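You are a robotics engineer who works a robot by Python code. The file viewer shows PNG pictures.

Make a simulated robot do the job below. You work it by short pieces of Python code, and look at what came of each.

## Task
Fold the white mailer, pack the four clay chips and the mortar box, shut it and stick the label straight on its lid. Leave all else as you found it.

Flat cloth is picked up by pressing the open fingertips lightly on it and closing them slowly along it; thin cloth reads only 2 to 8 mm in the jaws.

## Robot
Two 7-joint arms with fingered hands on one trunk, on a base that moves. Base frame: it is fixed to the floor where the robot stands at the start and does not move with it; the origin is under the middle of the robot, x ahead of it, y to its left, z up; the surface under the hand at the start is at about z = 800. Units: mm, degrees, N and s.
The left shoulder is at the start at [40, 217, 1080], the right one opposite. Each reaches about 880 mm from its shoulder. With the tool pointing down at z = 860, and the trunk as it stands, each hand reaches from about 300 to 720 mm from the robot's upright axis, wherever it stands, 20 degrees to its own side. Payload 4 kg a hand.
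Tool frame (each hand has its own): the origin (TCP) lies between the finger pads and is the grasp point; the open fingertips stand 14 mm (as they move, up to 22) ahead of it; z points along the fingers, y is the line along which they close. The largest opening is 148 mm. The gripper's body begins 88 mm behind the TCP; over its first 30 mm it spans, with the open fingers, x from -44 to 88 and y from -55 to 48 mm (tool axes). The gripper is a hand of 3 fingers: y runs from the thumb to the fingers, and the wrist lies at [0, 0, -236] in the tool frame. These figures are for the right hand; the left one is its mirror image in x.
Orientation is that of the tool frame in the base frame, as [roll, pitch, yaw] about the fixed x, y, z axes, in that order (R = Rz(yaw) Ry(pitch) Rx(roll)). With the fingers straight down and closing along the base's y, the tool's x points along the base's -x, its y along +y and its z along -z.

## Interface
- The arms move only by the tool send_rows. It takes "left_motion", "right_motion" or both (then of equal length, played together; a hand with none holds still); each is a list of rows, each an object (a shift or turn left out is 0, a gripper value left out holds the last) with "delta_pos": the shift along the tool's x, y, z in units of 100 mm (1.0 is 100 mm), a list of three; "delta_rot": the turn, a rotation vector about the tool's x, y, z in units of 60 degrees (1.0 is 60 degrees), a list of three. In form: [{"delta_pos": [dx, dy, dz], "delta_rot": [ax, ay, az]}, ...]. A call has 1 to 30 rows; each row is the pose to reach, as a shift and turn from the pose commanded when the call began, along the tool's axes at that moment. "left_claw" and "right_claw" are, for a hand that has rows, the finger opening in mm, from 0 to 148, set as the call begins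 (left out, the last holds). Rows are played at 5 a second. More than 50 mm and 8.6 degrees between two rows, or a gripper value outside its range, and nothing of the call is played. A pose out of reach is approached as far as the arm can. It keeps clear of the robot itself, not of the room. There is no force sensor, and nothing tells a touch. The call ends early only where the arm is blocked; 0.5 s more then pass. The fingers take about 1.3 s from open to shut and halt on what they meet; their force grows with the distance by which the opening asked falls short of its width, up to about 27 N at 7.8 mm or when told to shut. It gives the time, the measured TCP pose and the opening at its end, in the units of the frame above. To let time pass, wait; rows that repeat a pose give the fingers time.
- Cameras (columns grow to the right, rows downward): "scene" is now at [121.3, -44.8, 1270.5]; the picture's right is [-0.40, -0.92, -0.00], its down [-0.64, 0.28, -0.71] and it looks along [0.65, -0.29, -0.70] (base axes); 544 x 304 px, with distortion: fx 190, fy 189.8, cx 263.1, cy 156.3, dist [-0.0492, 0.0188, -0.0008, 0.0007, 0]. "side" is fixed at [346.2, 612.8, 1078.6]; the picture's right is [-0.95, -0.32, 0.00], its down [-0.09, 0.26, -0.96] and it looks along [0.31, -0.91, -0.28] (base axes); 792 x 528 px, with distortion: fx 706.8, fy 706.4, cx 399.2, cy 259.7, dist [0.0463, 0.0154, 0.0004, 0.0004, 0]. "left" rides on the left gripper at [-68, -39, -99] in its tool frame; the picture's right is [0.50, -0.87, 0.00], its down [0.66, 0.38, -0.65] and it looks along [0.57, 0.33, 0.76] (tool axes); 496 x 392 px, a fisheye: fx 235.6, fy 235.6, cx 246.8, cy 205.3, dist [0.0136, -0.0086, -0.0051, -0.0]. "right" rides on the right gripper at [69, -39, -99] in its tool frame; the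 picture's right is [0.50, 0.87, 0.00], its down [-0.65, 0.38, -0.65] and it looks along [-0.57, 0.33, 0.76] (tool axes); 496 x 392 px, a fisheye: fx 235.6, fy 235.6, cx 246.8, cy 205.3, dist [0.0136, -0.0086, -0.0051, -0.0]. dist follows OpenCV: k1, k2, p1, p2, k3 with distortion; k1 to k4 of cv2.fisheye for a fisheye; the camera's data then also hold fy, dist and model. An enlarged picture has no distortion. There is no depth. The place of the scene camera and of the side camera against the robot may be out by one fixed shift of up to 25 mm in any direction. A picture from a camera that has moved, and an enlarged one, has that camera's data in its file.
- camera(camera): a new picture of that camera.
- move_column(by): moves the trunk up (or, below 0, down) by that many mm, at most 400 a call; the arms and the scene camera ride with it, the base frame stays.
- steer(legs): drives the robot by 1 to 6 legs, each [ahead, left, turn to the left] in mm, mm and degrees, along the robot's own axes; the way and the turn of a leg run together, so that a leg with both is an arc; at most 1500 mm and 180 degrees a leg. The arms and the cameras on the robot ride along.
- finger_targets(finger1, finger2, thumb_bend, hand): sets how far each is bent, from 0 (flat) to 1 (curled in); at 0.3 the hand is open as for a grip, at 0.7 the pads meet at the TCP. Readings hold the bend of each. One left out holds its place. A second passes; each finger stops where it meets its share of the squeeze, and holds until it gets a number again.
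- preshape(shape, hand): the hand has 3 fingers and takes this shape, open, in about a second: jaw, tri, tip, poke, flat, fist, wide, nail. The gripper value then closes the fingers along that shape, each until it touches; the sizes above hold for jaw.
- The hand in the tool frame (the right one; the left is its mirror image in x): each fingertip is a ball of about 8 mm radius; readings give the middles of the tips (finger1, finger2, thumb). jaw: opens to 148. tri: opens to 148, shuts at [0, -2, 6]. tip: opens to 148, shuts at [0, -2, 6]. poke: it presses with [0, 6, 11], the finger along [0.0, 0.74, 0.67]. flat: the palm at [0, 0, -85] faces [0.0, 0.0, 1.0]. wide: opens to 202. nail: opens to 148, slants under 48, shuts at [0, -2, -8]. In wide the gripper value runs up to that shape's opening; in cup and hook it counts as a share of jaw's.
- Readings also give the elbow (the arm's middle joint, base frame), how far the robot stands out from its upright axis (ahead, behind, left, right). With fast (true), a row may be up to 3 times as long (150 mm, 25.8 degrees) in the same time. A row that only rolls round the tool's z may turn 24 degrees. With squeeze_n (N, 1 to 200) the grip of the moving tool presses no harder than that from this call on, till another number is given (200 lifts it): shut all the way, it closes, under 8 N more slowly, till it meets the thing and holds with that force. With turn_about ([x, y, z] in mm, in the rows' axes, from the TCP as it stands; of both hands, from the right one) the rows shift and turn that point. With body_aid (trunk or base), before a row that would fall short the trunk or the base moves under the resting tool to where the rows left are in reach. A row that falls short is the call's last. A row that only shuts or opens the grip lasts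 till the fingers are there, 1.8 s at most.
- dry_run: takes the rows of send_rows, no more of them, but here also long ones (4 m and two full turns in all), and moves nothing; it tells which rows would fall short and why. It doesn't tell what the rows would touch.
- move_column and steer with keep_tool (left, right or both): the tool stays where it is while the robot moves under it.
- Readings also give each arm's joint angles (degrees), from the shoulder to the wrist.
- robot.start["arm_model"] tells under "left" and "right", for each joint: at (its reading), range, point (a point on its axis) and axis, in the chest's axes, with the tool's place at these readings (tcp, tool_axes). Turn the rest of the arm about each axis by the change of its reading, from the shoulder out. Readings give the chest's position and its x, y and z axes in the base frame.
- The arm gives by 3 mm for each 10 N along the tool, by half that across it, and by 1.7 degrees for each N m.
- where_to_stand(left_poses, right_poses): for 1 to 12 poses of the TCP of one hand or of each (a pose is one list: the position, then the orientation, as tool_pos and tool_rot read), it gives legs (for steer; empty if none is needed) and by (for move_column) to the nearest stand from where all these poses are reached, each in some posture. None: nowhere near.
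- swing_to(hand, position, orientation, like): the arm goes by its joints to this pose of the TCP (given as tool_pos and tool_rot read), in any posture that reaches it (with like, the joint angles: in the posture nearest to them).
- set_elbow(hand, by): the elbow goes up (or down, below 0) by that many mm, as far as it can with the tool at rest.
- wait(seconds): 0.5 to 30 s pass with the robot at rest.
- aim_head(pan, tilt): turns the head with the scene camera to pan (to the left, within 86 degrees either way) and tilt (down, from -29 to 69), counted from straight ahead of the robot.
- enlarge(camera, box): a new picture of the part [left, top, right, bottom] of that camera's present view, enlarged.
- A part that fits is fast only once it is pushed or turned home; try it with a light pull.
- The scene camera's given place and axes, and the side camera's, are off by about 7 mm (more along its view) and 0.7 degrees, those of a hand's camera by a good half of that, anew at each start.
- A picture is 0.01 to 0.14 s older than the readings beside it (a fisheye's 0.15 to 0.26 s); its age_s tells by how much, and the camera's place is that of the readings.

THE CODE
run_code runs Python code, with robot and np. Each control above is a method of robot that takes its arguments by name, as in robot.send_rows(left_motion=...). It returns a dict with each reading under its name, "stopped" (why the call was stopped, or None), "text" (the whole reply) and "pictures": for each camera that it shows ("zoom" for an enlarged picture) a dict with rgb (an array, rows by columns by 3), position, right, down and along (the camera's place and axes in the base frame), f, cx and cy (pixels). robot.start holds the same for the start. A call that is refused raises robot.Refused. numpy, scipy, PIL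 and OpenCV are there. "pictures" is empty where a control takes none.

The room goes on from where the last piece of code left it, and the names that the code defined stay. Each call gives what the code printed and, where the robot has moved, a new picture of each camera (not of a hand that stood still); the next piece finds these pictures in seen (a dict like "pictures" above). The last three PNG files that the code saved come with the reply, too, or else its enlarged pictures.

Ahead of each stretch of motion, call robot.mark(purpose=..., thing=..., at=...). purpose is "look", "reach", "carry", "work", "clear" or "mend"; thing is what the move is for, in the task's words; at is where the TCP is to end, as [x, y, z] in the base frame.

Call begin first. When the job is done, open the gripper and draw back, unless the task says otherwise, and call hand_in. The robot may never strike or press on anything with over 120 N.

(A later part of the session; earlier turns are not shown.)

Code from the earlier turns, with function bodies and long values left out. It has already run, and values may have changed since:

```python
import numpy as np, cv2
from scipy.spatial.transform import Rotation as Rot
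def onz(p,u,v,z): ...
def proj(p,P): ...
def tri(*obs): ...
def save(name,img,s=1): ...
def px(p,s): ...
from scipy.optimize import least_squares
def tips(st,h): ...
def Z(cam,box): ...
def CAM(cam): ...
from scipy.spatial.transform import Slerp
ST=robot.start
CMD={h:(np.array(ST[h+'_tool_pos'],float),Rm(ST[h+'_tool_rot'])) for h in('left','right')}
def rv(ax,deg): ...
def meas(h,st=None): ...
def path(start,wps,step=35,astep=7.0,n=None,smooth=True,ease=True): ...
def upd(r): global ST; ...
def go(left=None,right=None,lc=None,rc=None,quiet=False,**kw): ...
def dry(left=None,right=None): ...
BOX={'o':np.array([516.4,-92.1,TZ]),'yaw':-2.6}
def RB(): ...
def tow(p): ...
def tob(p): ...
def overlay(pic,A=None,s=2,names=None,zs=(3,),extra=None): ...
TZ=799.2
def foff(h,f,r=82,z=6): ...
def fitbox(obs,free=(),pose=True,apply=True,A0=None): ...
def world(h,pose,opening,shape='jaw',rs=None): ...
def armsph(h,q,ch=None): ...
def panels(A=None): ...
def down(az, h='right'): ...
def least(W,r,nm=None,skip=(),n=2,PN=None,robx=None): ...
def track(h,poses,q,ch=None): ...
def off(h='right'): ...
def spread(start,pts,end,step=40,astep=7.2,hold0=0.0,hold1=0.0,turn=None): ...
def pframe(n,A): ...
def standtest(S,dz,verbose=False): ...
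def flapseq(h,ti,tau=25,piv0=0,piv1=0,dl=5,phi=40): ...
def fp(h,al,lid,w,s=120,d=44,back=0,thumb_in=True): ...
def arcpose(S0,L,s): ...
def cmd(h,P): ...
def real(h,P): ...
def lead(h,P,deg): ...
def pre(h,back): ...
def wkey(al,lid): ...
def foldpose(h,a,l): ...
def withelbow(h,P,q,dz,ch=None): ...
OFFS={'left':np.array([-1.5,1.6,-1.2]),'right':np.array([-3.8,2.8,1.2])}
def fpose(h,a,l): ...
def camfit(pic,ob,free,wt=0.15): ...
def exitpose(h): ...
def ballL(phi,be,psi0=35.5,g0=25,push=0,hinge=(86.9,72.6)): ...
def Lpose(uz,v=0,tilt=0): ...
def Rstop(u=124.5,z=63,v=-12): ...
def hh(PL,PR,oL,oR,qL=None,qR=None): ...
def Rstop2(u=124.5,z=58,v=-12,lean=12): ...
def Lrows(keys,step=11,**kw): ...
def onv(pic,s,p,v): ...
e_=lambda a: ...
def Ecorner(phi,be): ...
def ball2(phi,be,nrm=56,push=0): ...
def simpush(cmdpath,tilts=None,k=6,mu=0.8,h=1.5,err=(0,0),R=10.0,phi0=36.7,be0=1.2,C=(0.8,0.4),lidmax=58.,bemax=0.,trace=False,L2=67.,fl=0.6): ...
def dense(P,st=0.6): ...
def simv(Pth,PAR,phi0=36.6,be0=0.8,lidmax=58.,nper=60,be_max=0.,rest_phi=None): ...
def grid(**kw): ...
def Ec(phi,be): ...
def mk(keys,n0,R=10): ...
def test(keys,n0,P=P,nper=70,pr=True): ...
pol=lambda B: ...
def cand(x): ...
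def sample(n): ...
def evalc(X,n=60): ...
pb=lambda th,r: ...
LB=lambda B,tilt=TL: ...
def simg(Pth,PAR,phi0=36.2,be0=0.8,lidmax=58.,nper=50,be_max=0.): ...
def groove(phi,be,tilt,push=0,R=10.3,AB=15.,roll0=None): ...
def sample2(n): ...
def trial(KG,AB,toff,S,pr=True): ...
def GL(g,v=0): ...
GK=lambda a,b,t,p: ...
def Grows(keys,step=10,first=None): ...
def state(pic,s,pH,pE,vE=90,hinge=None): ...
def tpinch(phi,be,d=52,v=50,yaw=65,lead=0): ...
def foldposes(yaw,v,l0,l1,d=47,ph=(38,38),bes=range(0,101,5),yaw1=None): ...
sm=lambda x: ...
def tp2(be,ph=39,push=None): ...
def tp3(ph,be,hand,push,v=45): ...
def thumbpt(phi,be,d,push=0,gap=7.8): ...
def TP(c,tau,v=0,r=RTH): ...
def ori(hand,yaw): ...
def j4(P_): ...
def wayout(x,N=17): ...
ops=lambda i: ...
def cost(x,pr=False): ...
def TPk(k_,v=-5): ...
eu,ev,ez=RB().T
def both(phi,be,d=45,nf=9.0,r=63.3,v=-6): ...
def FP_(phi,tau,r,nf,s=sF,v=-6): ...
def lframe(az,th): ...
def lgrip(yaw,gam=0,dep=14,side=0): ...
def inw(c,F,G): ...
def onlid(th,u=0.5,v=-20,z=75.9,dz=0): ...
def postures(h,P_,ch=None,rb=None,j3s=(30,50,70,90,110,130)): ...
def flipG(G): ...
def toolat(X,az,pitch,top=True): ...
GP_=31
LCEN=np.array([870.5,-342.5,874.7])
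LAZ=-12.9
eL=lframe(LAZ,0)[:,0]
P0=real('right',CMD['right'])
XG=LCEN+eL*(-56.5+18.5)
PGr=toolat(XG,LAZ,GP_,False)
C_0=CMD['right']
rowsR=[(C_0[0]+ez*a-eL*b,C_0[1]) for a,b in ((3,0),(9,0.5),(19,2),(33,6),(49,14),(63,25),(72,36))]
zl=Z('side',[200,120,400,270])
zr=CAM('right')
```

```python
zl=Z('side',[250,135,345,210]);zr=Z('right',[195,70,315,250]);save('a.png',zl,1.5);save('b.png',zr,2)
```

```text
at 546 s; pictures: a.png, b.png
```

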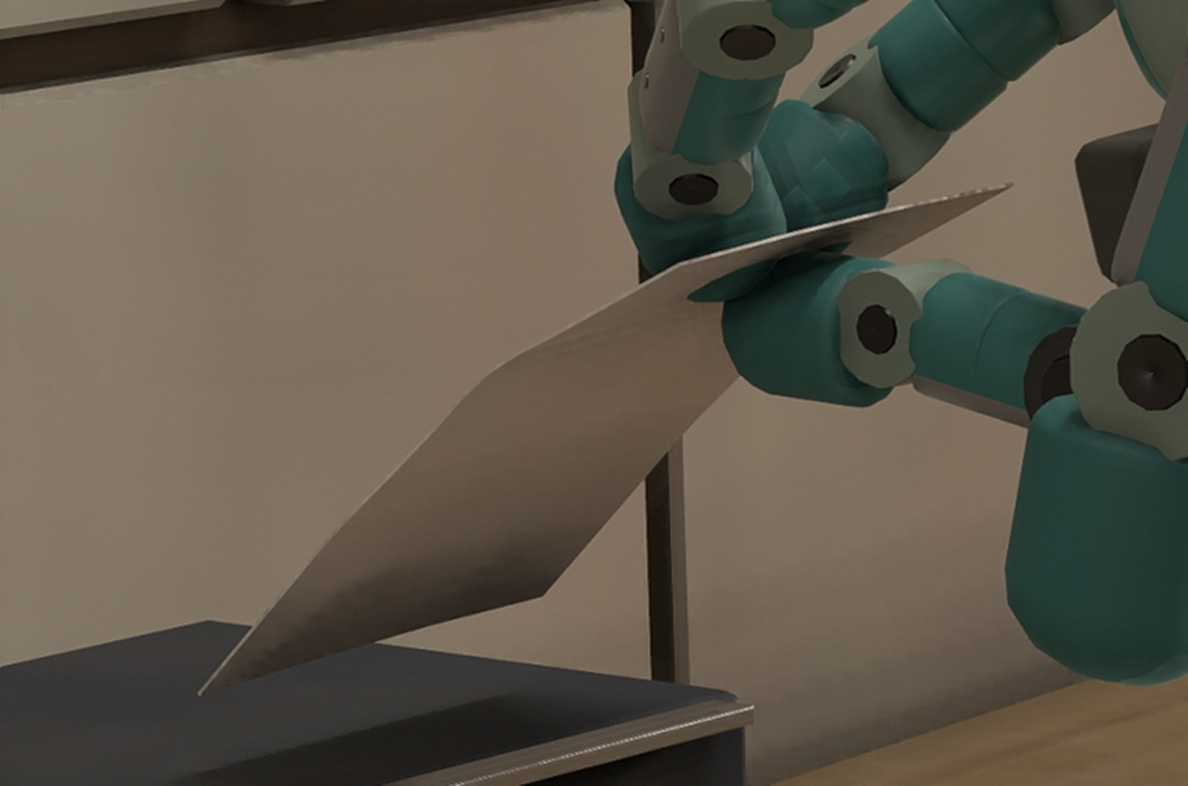

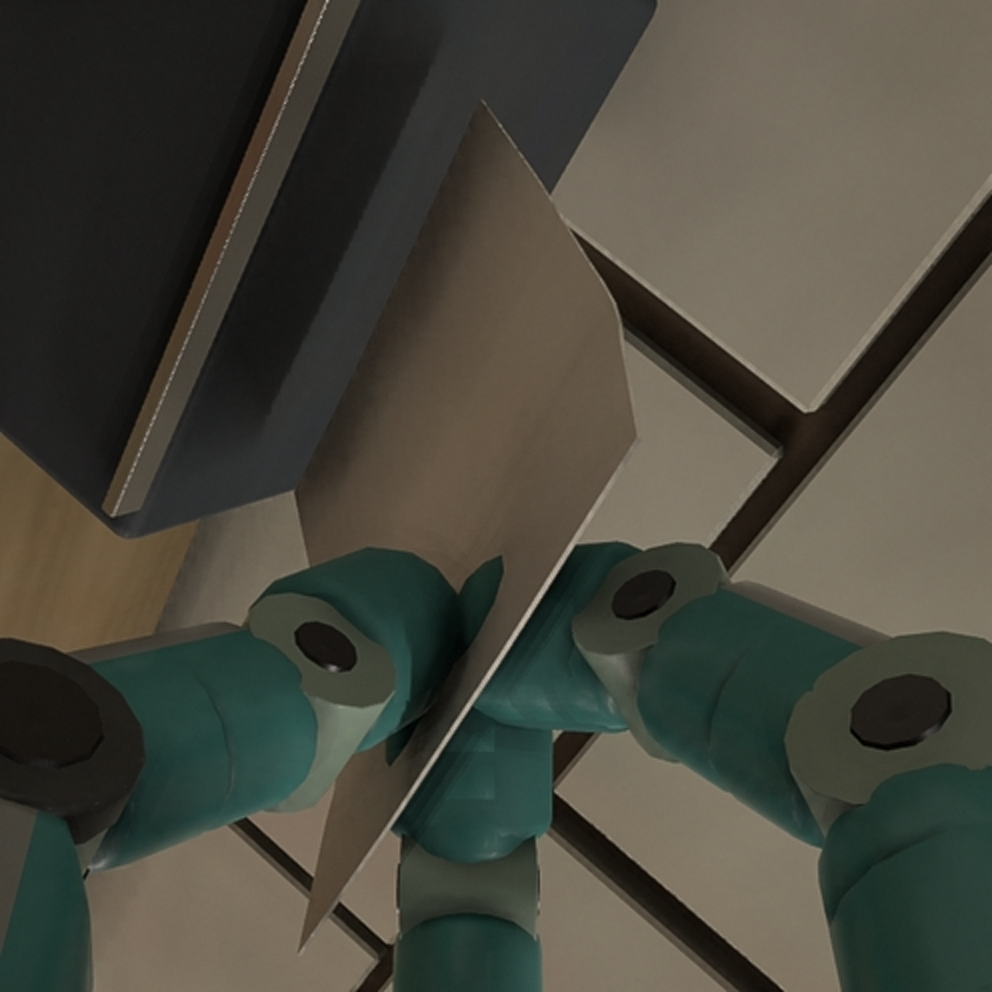

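```python
p,R=meas('right');F0=lframe(LAZ,0);pts={}
for n,a,b in (('FL',(680,264),(638,440)),('k1',(497,366),(618,318)),('k2',(335,535),(555,203)),('BL',(199,695),(483,100)),('BR',(543,596),(296,491)),('FR',(1014,184),(299,955))):
    X,res=tri((zl,*px(a,1.5)),(zr,*px(b,2)));pts[n]=X;print(n,X.round(1),'from TCP (along,left,up)',((X-p)@F0).round(1),'tool',((X-p)@R).round(1),np.round(res[0],1))
for a,b in (('FL','k1'),('k1','k2'),('k2','BL'),('FR','FL'),('BR','BL')):
    d=(pts[b]-pts[a])@F0;print(a,b,round(np.linalg.norm(d),1),'droop %.1f az %.1f'%(np.degrees(np.arcsin(-d[2]/np.linalg.norm(d))),np.degrees(np.arctan2(d[1],d[0]))))
print('tool z in label axes',(R[:,2]@F0).round(3),(R[:,0]@F0).round(3))
```

```text
FL [ 791.2 -287.   954.3] from TCP (along,left,up) [-12.4  39.8   0.9] tool [ 39.8  -5.9 -10.9] 1.1
k1 [ 823.4 -295.3  938. ] from TCP (along,left,up) [ 20.8  38.9 -15.4] tool [38.7 -2.7 25.9] 1.5
k2 [ 854.2 -303.4  912.5] from TCP (along,left,up) [ 52.6  37.9 -40.9] tool [37.5 -8.2 66.4] 2.6
BL [ 879.4 -308.6  885.8] from TCP (along,left,up) [ 78.4  38.4 -67.6] tool [ 37.8 -17.8 102.2] 1.3
BR [ 863.3 -383.5  888.1] from TCP (along,left,up) [ 79.4 -38.1 -65.3] tool [-38.7 -14.8 101.6] 1.3
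FR [ 773.  -357.2  957.5] from TCP (along,left,up) [-14.5 -32.7   4.1] tool [-32.7  -3.7 -14.7] 1.2
FL k1 37.0 droop 26.1 az -1.6
k1 k2 40.8 droop 38.7 az -1.8
k2 BL 37.1 droop 46.0 az 1.2
FR FL 72.6 droop 2.5 az 88.3
BR BL 76.6 droop 1.7 az 90.8
tool z in label axes [ 0.9  0.  -0.5] [-0.  1.  0.]
at 546 s; pictures: none, as the robot has not moved
```

```python
zs=Z('side',[360,200,630,420]);zc=Z('scene',[190,135,310,215]);pl=CAM('left')
save('a.png',zc,2);save('b.png',overlay(pl,s=2,names=['lid','oL','F'],zs=(0,),A={'lid':91.5}))
for n,p,v in (('lid far front',(884,203),-114),('lid far rear',(412,151),-114),('lid near rear',(205,364),114),('hinge near',(192,372),122),('oL rear top',(177,374),126),('oL front top',(838,445),126),('oR front top',(895,182),-126),('oR rear top',(409,145),-126)): print(n,onv(zs,1.5,p,v).round(1))
```

```text
lid far front [-78.9  70.7]
lid far rear [79.7 74.9]
lid near rear [79.4 73.3]
hinge near [80.3 73.7]
oL rear top [83.  74.2]
oL front top [-83.4  75.1]
oR front top [-81.4  75. ]
oR rear top [83.7 73.7]
at 546 s; pictures: a.png, b.png
```

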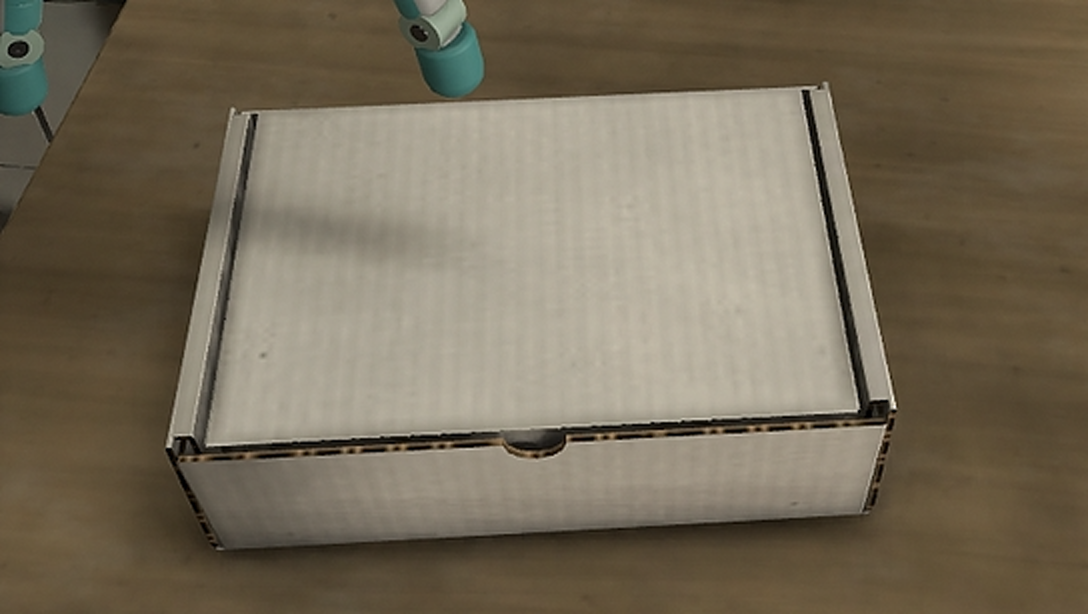

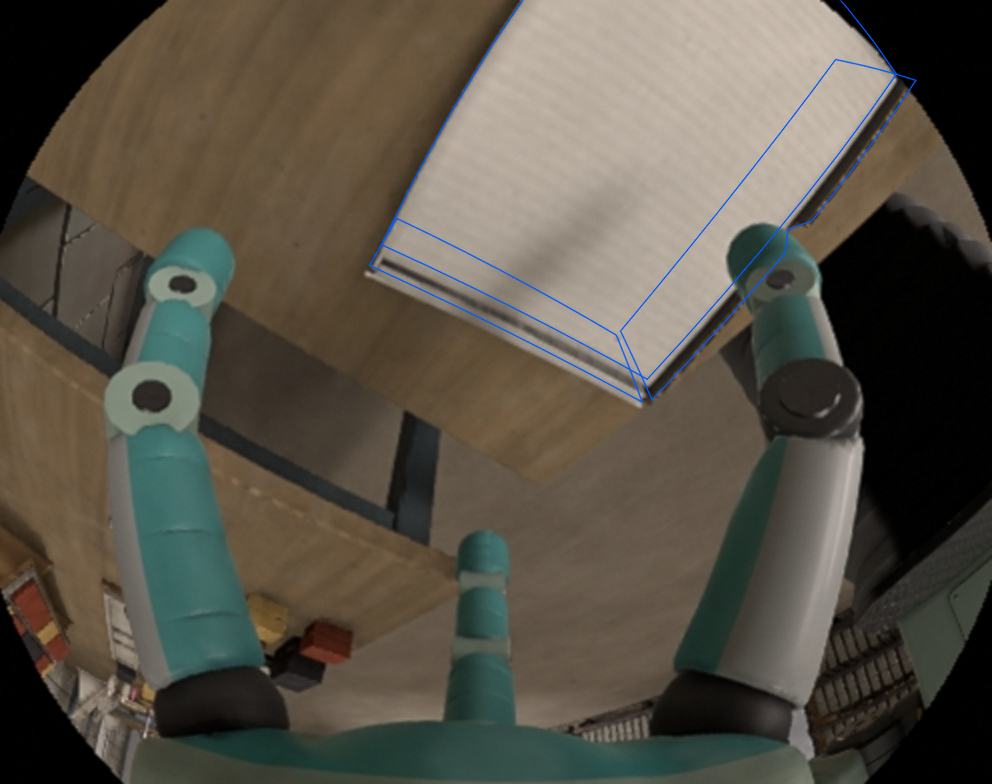

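```python
obs=[(zs,1.5,(177,374),'oL',(82,197),0),(zs,1.5,(838,445),'oL',(-82,197),0),(zs,1.5,(895,182),'oR',(-82,-197),0),(zs,1.5,(409,145),'oR',(82,-197),0),(zs,1.5,(884,203),'lid',(309.5,-114),0),
     (pl,2,(366,273),'oL',(82,197),0),(pl,2,(640,405),'oL',(-82,197),0)]
fitbox(obs,free=('lid',));eu,ev,ez=RB().T
SCN=[((231,109),(82,126.6)),((827,83),(82,-126.6)),((896,404),(-82,-126.6)),((167,447),(-82,126.6))]
print([tob(onz(zc,*px(p_,2),TZ+74.5))[:2].round(1).tolist() for p_,_ in SCN])
PIT=42
def PLp(u,z,v=-20,pitch=PIT): return toolat(tow([u,v,z]),BOX['yaw'],pitch,False)
PRE=PLp(-6,160);P0=real('right',CMD['right']);L0=real('left',CMD['left'])
cr=spread(P0,[P0[0]+[-45,10,22],tow([70,-170,185]),tow([0,-75,176])],PRE,step=40)
N=len(cr);w=np.arange(1,N+1)/N;LH=(tow([88,10,150]),down(BOX['yaw']+60))
cl=[(L0[0]+(LH[0]-L0[0])*sm((x-0.3)/0.7),LH[1]) for x in w]
qL=np.array(ST['left_joint angles']);qR=np.array(ST['right_joint angles'])
def labelpts(P_):
    p,R=P_;return np.array([p+R@[x,y,z] for x in(-38,0,38) for y,z in((-4,-13),(-3,25),(-8,66),(-16,102))])
for i,(A_,B_,(q1,e1),(q2,e2)) in enumerate(zip(cl,cr,track('left',cl,qL),track('right',cr,qR))):
    opl=max(44,148-20*i);W,r,nm=world('right',B_,2);Wa,ra=armsph('right',q2);Lp=labelpts(B_);Wl,rl,nl=world('left',A_,opl)
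    print(i,tob(B_[0]).round(),q2.round().astype(int),round(e2),'| arm',least(Wa,ra,None,(),2),'|',hh(A_,B_,opl,2,q1,q2),'| label',least(Lp,np.zeros(len(Lp)),None,(),1),'to left %.0f'%(np.linalg.norm(Lp[:,None]-Wl[None],axis=2)-rl).min())
rr=dry(left=[cmd('left',P_) for P_ in cl],right=[cmd('right',P_) for P_ in cr+[PLp(-6,145),PLp(-22,120),PLp(-33,100),PLp(-60,100),PLp(-80,110)]])
```

```text
fit [486.9 -95.3] yaw 1.76 {'lid': np.float64(91.1)} res mm [1.5 2.  1.3 0.3 2.8 1.2 0.1]
[[83.1, 130.9], [83.8, -122.5], [-78.9, -123.9], [-81.6, 130.1]]
0 [ 288. -236.  162.] [ 109   22 -133   79 -149   57  -93] 0 | arm card=113 belly=132 | cam-arm 132 | label disp=19 to left 301
1 [ 273. -232.  170.] [ 112   24 -133   83 -149   58  -93] 0 | arm card=121 belly=132 | cam-arm 131 | label disp=26 to left 285
2 [ 252. -227.  175.] [ 114   25 -134   89 -150   60  -92] 0 | arm card=129 belly=132 | cam-arm 131 | label disp=30 to left 267
3 [ 223. -220.  178.] [ 117   26 -134   97 -152   64  -90] 0 | arm belly=132 card=140 | cam-cam 132 | label disp=39 to left 244
4 [ 183. -210.  181.] [ 120   28 -135  106 -154   69  -88] 0 | arm belly=132 card=153 | cam-cam 120 | label disp=71 to left 216
5 [ 138. -198.  183.] [ 123   28 -135  117 -157   74  -85] 0 | arm belly=132 card=168 | f2_1-cam 111 | label table=111 to left 184
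6 [  93. -182.  185.] [ 126   28 -135  125 -158   80  -82] 0 | arm belly=132 card=187 | f2_1-cam 95 | label oR=92 to left 158
7 [  58. -161.  185.] [ 127   25 -134  132 -159   85  -79] 0 | arm belly=132 F=200 | f2_1-cam 92 | label oR=60 to left 131
8 [  27. -126.  182.] [ 127   19 -131  135 -157   90  -75] 0 | arm belly=132 F=206 | f2_1-f0_1 76 | label oR=34 to left 85
9 [  6. -90. 178.] [ 127   13 -127  136 -155   93  -72] 0 | arm belly=132 F=211 | f2_1-f0_1 48 | label B=27 to left 52
10 [ -2. -65. 175.] [ 126   10 -125  135 -153   93  -72] 0 | arm belly=132 F=212 | f2_1-f0_2 36 | label lid=23 to left 35
11 [ -6. -47. 172.] [ 125    8 -123  133 -152   93  -72] 0 | arm belly=132 F=213 | f2_1-f0_2 40 | label lid=19 to left 29
12 [ -8. -32. 169.] [ 124    6 -122  132 -151   93  -72] 0 | arm belly=132 F=212 | f2_1-tip0 46 | label lid=15 to left 39
13 [ -9. -20. 166.] [ 124    5 -121  131 -150   92  -73] 0 | arm belly=132 F=211 | f2_1-f1_2 48 | label lid=12 to left 40
every row is in reach
left fingertips at the last pose, as now bent (base frame): [[656.0, -78.0, 942.0], [530.0, -12.0, 942.0], [535.0, -154.0, 942.0]]
right fingertips at the last pose, as now bent (base frame): [[409.0, -113.0, 915.0], [411.0, -123.0, 914.0], [404.0, -120.0, 906.0]]
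at 546 s; pictures: scene, side
```

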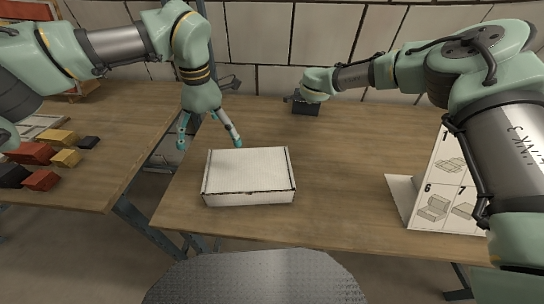

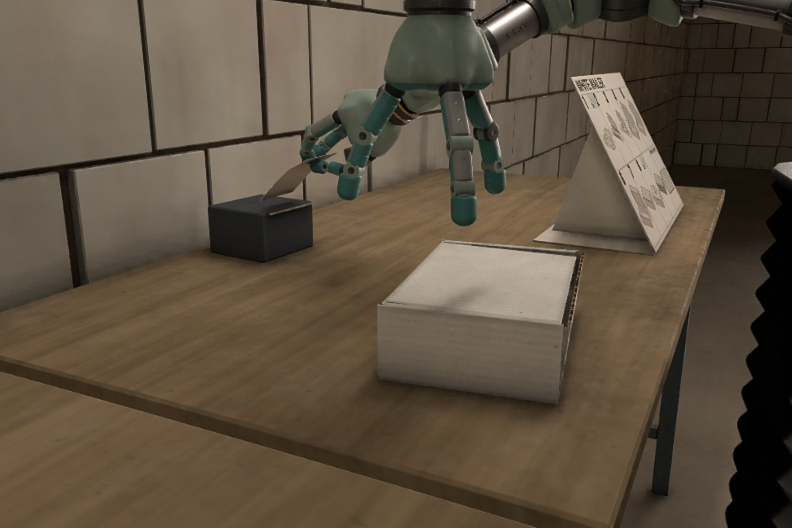

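```python
cr2=[(P_[0]+ez*4*min(1,i/4),P_[1]) for i,P_ in enumerate(cr)]
robot.mark(purpose='carry',thing='label',at=cr2[-1][0].round().tolist())
go(left=[cmd('left',P_) for P_ in cl],right=[cmd('right',P_) for P_ in cr2],lc=44);print(ST['right_fingertips'],ST['right_elbow'])
zs=Z('side',[400,160,600,330]);save('a.png',zs,1.5)
save('b.png',CAM('left'),2);save('c.png',CAM('right'),2)
```

```text
t 549.6
left pos [573.5 -81.2 948.2] err [-2.2  2.2 -1. ] aerr 0.4 open 44.7 q [102.1, 7.5, -97.6, 66.2, -111.5, 108.6, -97.6] 
   tips(box) [[116.7, 12.0, 142.6], [71.9, 36.2, 144.4], [72.1, -14.9, 143.5]]
right pos [ 479.7 -116.8  970. ] err [-3.   2.7  3.2] aerr 0.6 open 3.8 q [124.4, 5.6, -120.4, 131.4, -149.6, 92.4, -73.2] 
   tips(box) [[-4.0, -15.0, 170.9], [-2.0, -25.6, 169.7], [-8.9, -21.2, 161.0]]
[[6.3, 2.6, 2.9], [-4.3, 3.1, 5.1], [0.0, -8.0, 5.7]] [354.5, -332.8, 1305.6]
at 550 s; pictures: scene, right, left, side, a.png, b.png, c.png
```

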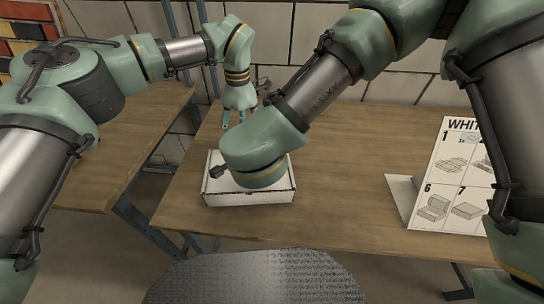

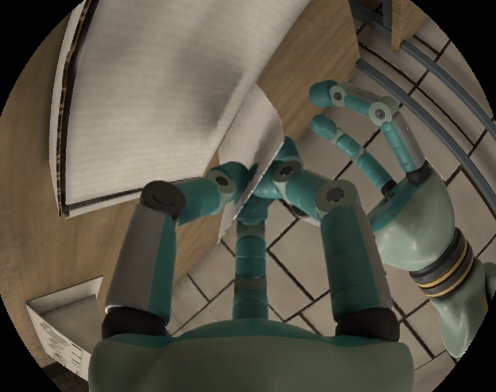

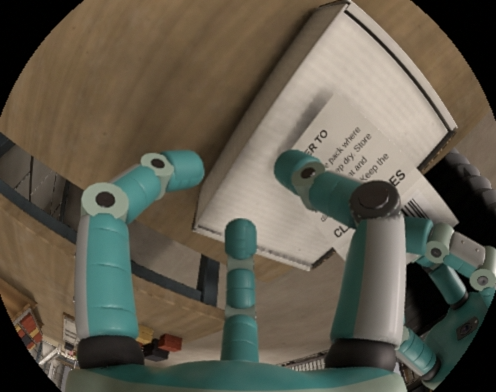

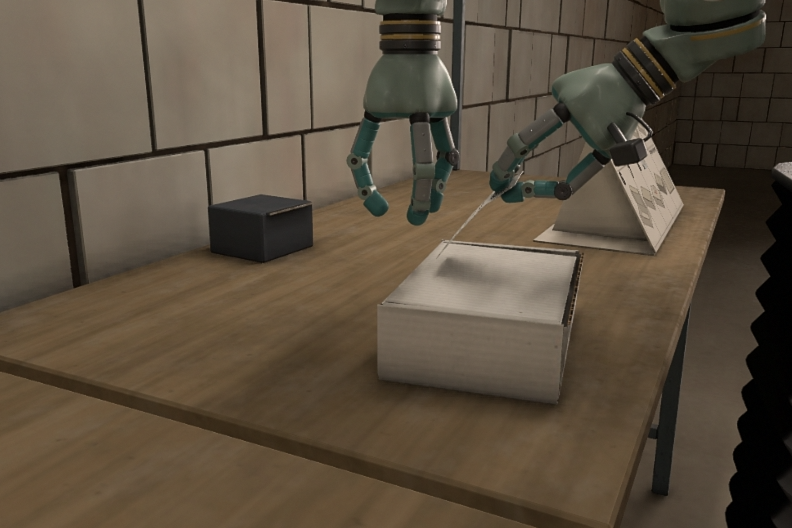

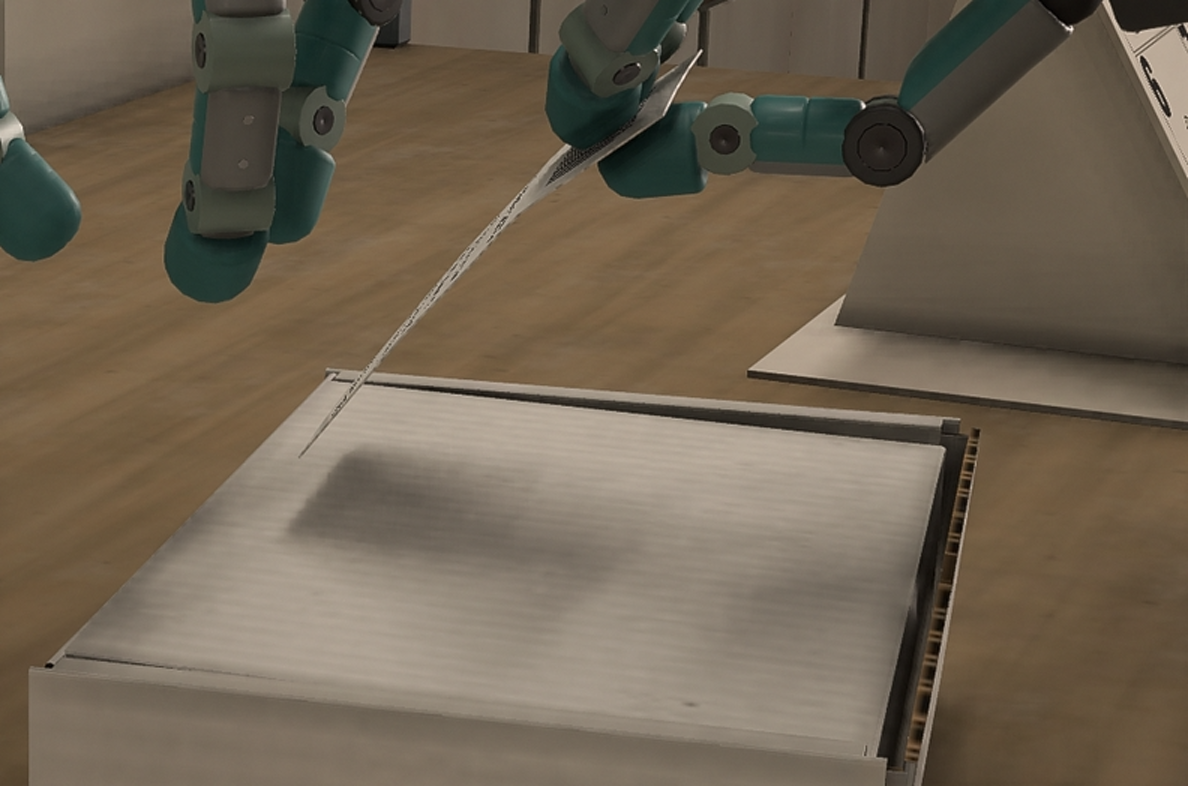

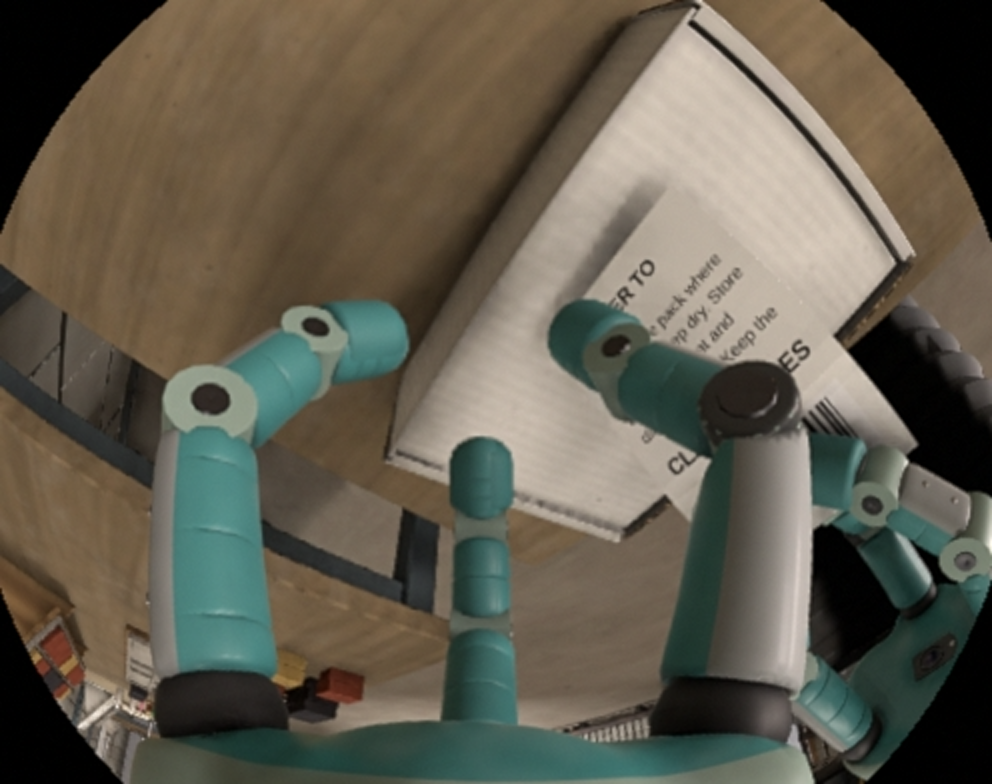

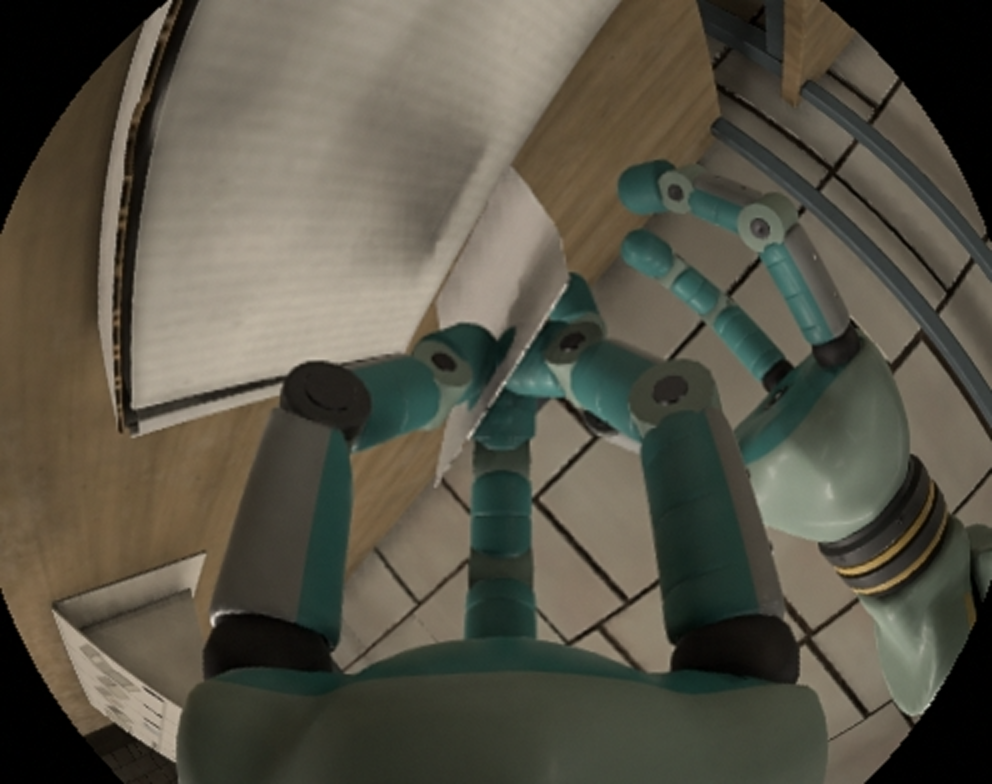

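```python
zl=Z('left',[270,0,480,240]);zr=Z('right',[195,70,315,250]);save('a.png',zl,2);save('b.png',zr,2)
z2=Z('side',[425,160,535,270]);save('c.png',z2,1.5)
```

```text
at 550 s; pictures: a.png, b.png, c.png
```

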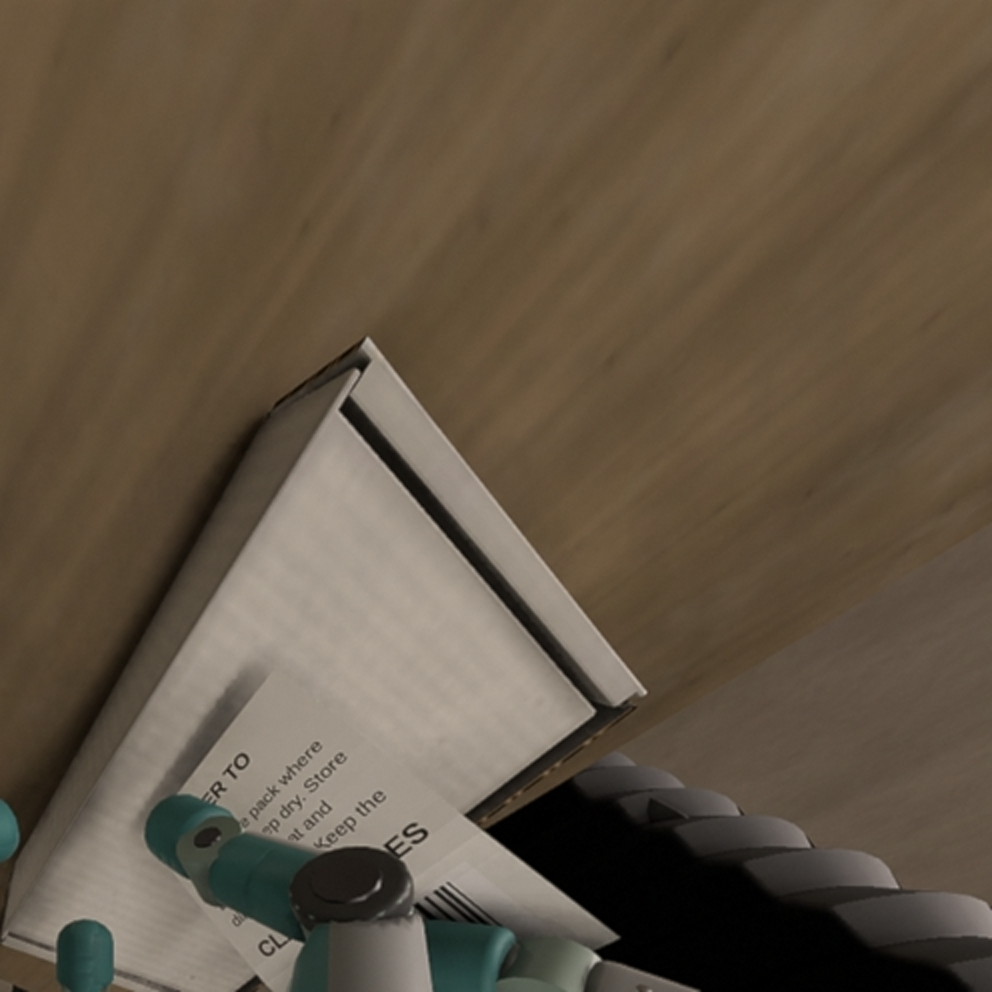

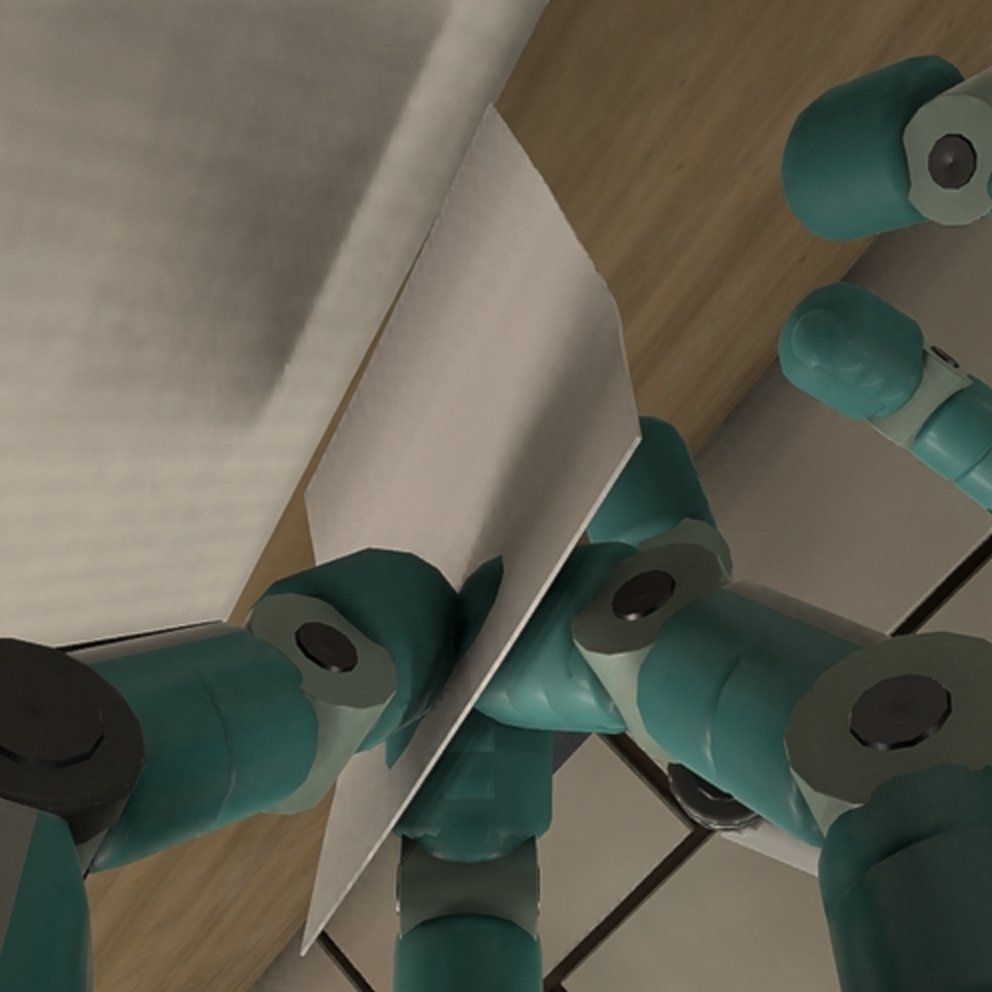

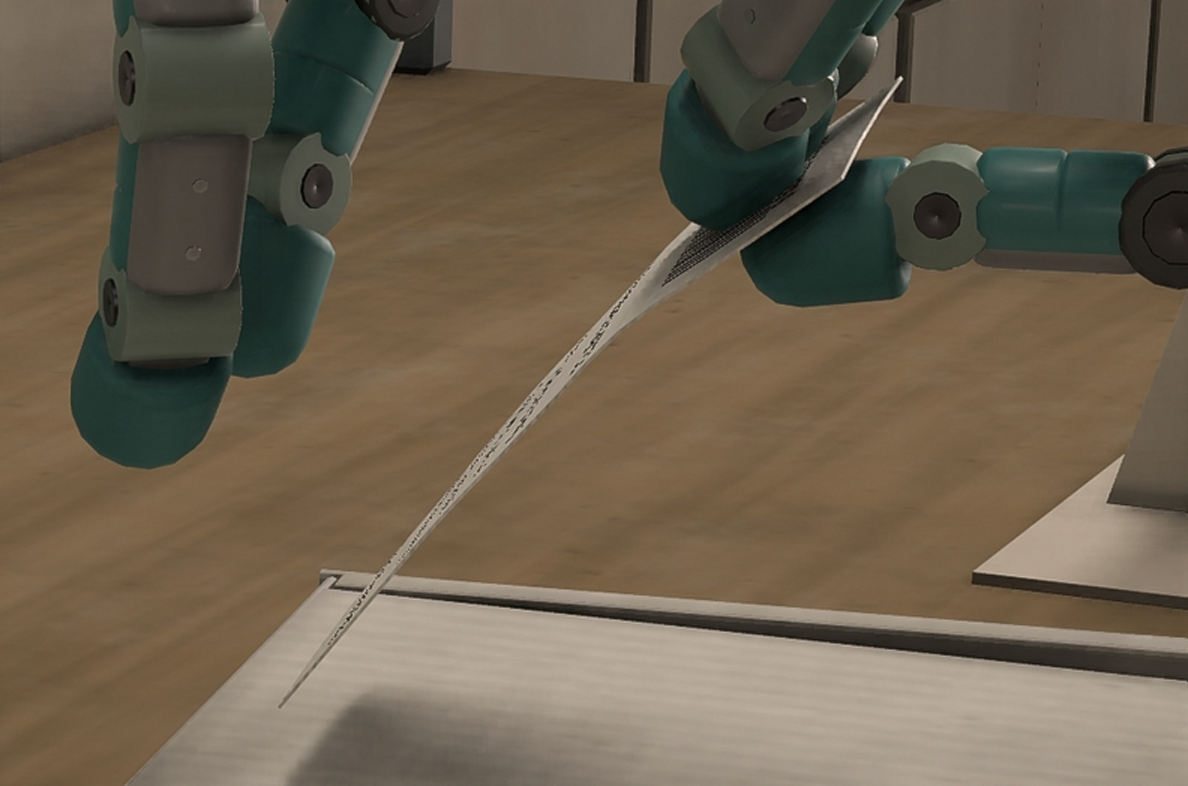

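```python
def lab(x):
    """front edge's middle (box u,v,z), heading, roll, three droops -> corner points"""
    R=rv([0,0,1],x[3])@rv([1,0,0],x[4]);P_=[np.zeros(3)]
    for a in x[5:8]: P_.append(P_[-1]+37.7*np.array([np.cos(np.radians(a)),0,-np.sin(np.radians(a))]))
    return {n+s:tow(x[:3]+R@(p+[0,g*37.8,0])) for n,p in zip(('F','k1','k2','B'),P_) for s,g in(('L',1),('R',-1))}
OB=[(zr,2,'FL',(640,437)),(zr,2,'BL',(492,101)),(zr,2,'BR',(304,493)),(zr,2,'FR',(302,957)),(zr,2,'k1L',(617,310)),(z2,1.5,'FL',(843,179)),(z2,1.5,'FR',(901,77)),(z2,1.5,'BL',(279,708)),(zl,2,'BR',(270,671)),(zl,2,'FR',(619,939))]
def res(x):
    L=lab(x);r=[]
    for pic,s,n,p in OB: r+=list((proj(pic,L[n])[0]-px(p,s)-0)/pic['f']*np.linalg.norm(L[n]-pic['position'])-np.array(x[8+2*[id(zr),id(zl),id(z2)].index(id(pic)):][:2]))
    return np.r_[r,x[8:]*0.5]
so=least_squares(res,np.r_[-20,-20,175,0,0,37,48,54,np.zeros(6)]);print(so.x.round(1),so.fun.round(1));print({n:tob(p).round(1).tolist() for n,p in lab(so.x).items()})
print('box corners by left cam',[tob(onz(zl,*px(p_,2),TZ+z_)).round(1) for p_,z_ in (((368,338),74.5),((647,693),74.5),((595,713),71))])
p,R=meas('right');print('pinch',tob(p+R@[0,-2.5,6]).round(1),'tool x in box',(R[:,0]@RB()).round(3))
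```

```text
[-20.6 -21.2 177.5   1.6  -1.7  37.4  51.9  51.9  -0.9   0.7  -0.3   0.6   0.4  -2.1] [-0.3  0.6 -0.1  0.3  0.5  0.  -0.3 -0.4 -0.1 -0.4 -0.3 -0.4 -0.4  0.2  0.8 -0.3  0.4  0.  -0.5  0.1 -0.5  0.4 -0.2  0.3  0.2 -1.1]
{'FL': [-21.7, 16.5, 176.4], 'FR': [-19.5, -59.0, 178.6], 'k1L': [8.3, 16.7, 153.4], 'k1R': [10.4, -58.8, 155.7], 'k2L': [31.5, 16.5, 123.8], 'k2R': [33.7, -59.1, 126.0], 'BL': [54.8, 16.2, 94.1], 'BR': [56.9, -59.3, 96.3]}
box corners by left cam [array([  82.2, -127.1,   74.5]), array([ -82.7, -126.8,   74.5]), array([ -78.1, -114.4,   71. ])]
pinch [ -5.  -21.2 164.9] tool x in box [0. 1. 0.]
at 550 s; pictures: none, as the robot has not moved
```

```python
OFFS['right']=off('right');pR,RR=meas('right');C_0=CMD['right'];pin0=tob(pR+RR@[0,-2.5,6]);Rr=rv(RB()@[0.73,0,-0.68],2.3)
def RP_(u,z,v=-19.8,f=1):
    R=Rot.from_rotvec(Rot.from_matrix(Rr).as_rotvec()*f).as_matrix()@C_0[1];return (tow([u,v,z])-R@np.array([0,-2.5,6.])-OFFS['right']-(RR@[0,-2.5,6.]-C_0[1]@[0,-2.5,6.]),R)
FE=np.array([57.3,74.5]);arc=lambda a,c:(FE[0]-c*np.cos(np.radians(a)),FE[1]+c*np.sin(np.radians(a)))
rowsR=[RP_(-4.5,159,-20.6,0.5),RP_(-3.8,151,-20,1),RP_(-3.6,145)]+[RP_(*arc(a,c)) for a,c in ((46,92.4),(41,92.4),(35,92.3),(28.5,92.1),(22,91.8),(17,91.4),(14,91.2))]
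def LPs(u,z,tilt=3,r=33,v=-20):
    R=rv(-ev,tilt)@down(BOX['yaw']+60);mid=(foff('left',1,r)+foff('left',2,r))/2;return (tow([u,v,z])-R@mid,R)
OFFS['left']=np.array([-2.2,2.0,-0.5]);L0=real('left',CMD['left']);LH2=LPs(46,112)
N=len(rowsR);cl=[(L0[0]+(LH2[0]-L0[0])*sm((i/N-0.3)/0.7),Slerp([0,1],Rot.from_matrix([L0[1],LH2[1]]))(i/N).as_matrix()) for i in range(1,N+1)]
qL=np.array(ST['left_joint angles']);qR=np.array(ST['right_joint angles'])
for A_,B_,(q1,e1),(q2,e2) in zip(cl+[LPs(46,80)],rowsR+rowsR[-1:],track('left',cl+[LPs(46,80)],qL),track('right',rowsR+rowsR[-1:],qR)):
    Br=real('right',B_);W,r,nm=world('right',Br,2);print(q2.round().astype(int),hh(A_,Br,50,2,q1,q2),least(W,r,nm,(),2,PN=panels({'lid':91.2})))
robot.mark(purpose='carry',thing='label',at=(rowsR[-1][0]+OFFS['right']).round().tolist())
go(left=[cmd('left',P_) for P_ in cl],right=rowsR,lc=50);print(ST['right_fingertips'],ST['right_elbow'])
zs=Z('side',[410,205,590,325]);save('a.png',zs,1.5)
zl=Z('left',[250,0,480,260]);save('b.png',zl,2);save('c.png',CAM('right'),2)
```

```text
[ 123    6 -122  130 -151   92  -73] f2_1-f1_2 45 lid:f2_2=71 F:f2_1=77
[ 121    5 -122  130 -152   93  -71] f2_1-f1_2 46 lid:f2_2=63 F:f2_1=70
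[ 121    5 -123  130 -153   93  -70] f2_1-f1_2 47 lid:f2_2=57 F:f2_1=64
[ 120    5 -123  131 -154   93  -70] f2_1-f1_2 49 lid:f2_2=53 F:f2_1=59
[ 120    4 -124  131 -155   94  -68] f2_1-f1_2 51 lid:f2_2=47 F:f2_1=52
[ 119    3 -124  132 -157   96  -67] f2_2-f1_2 53 lid:f2_2=40 F:f2_1=44
[ 118    2 -125  133 -158   97  -65] f2_2-f1_2 55 lid:f2_2=31 F:f2_1=33
[ 117    1 -126  133 -160   98  -64] f2_2-f1_2 56 lid:f2_2=21 F:f2_1=23
[ 116    0 -127  134 -161   98  -63] f1_2-f0_2 56 lid:f2_2=14 F:f2_1=15
[ 116    0 -127  134 -162   99  -63] f1_2-f0_2 55 lid:f2_2=9 F:f2_1=11
[ 116    0 -127  134 -162   99  -63] f1_1-f0_2 51 lid:f2_2=9 F:f2_1=11
t 551.9
left pos [ 549.6 -114.3  917.7] err [-2.2  1.  -0.9] aerr 0.5 open 51.1 q [98.5, 6.9, -95.3, 75.4, -116.6, 104.8, -85.5] 
   tips(box) [[95.4, -21.7, 114.2], [46.5, 6.9, 111.5], [46.3, -49.8, 112.1]]
right pos [ 452.  -117.2  901. ] err [-4.6  1.8  2.6] aerr 0.2 open 3.8 q [116.6, -1.3, -126.9, 134.6, -161.2, 99.5, -61.6] 
   tips(box) [[-31.5, -14.7, 102.0], [-29.8, -25.3, 100.5], [-36.7, -20.5, 92.0]]
[[6.3, 2.6, 2.9], [-4.3, 3.1, 5.1], [0.0, -8.0, 5.7]] [377.8, -289.5, 1259.0]
at 552 s; pictures: scene, right, left, side, a.png, b.png, c.png
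```

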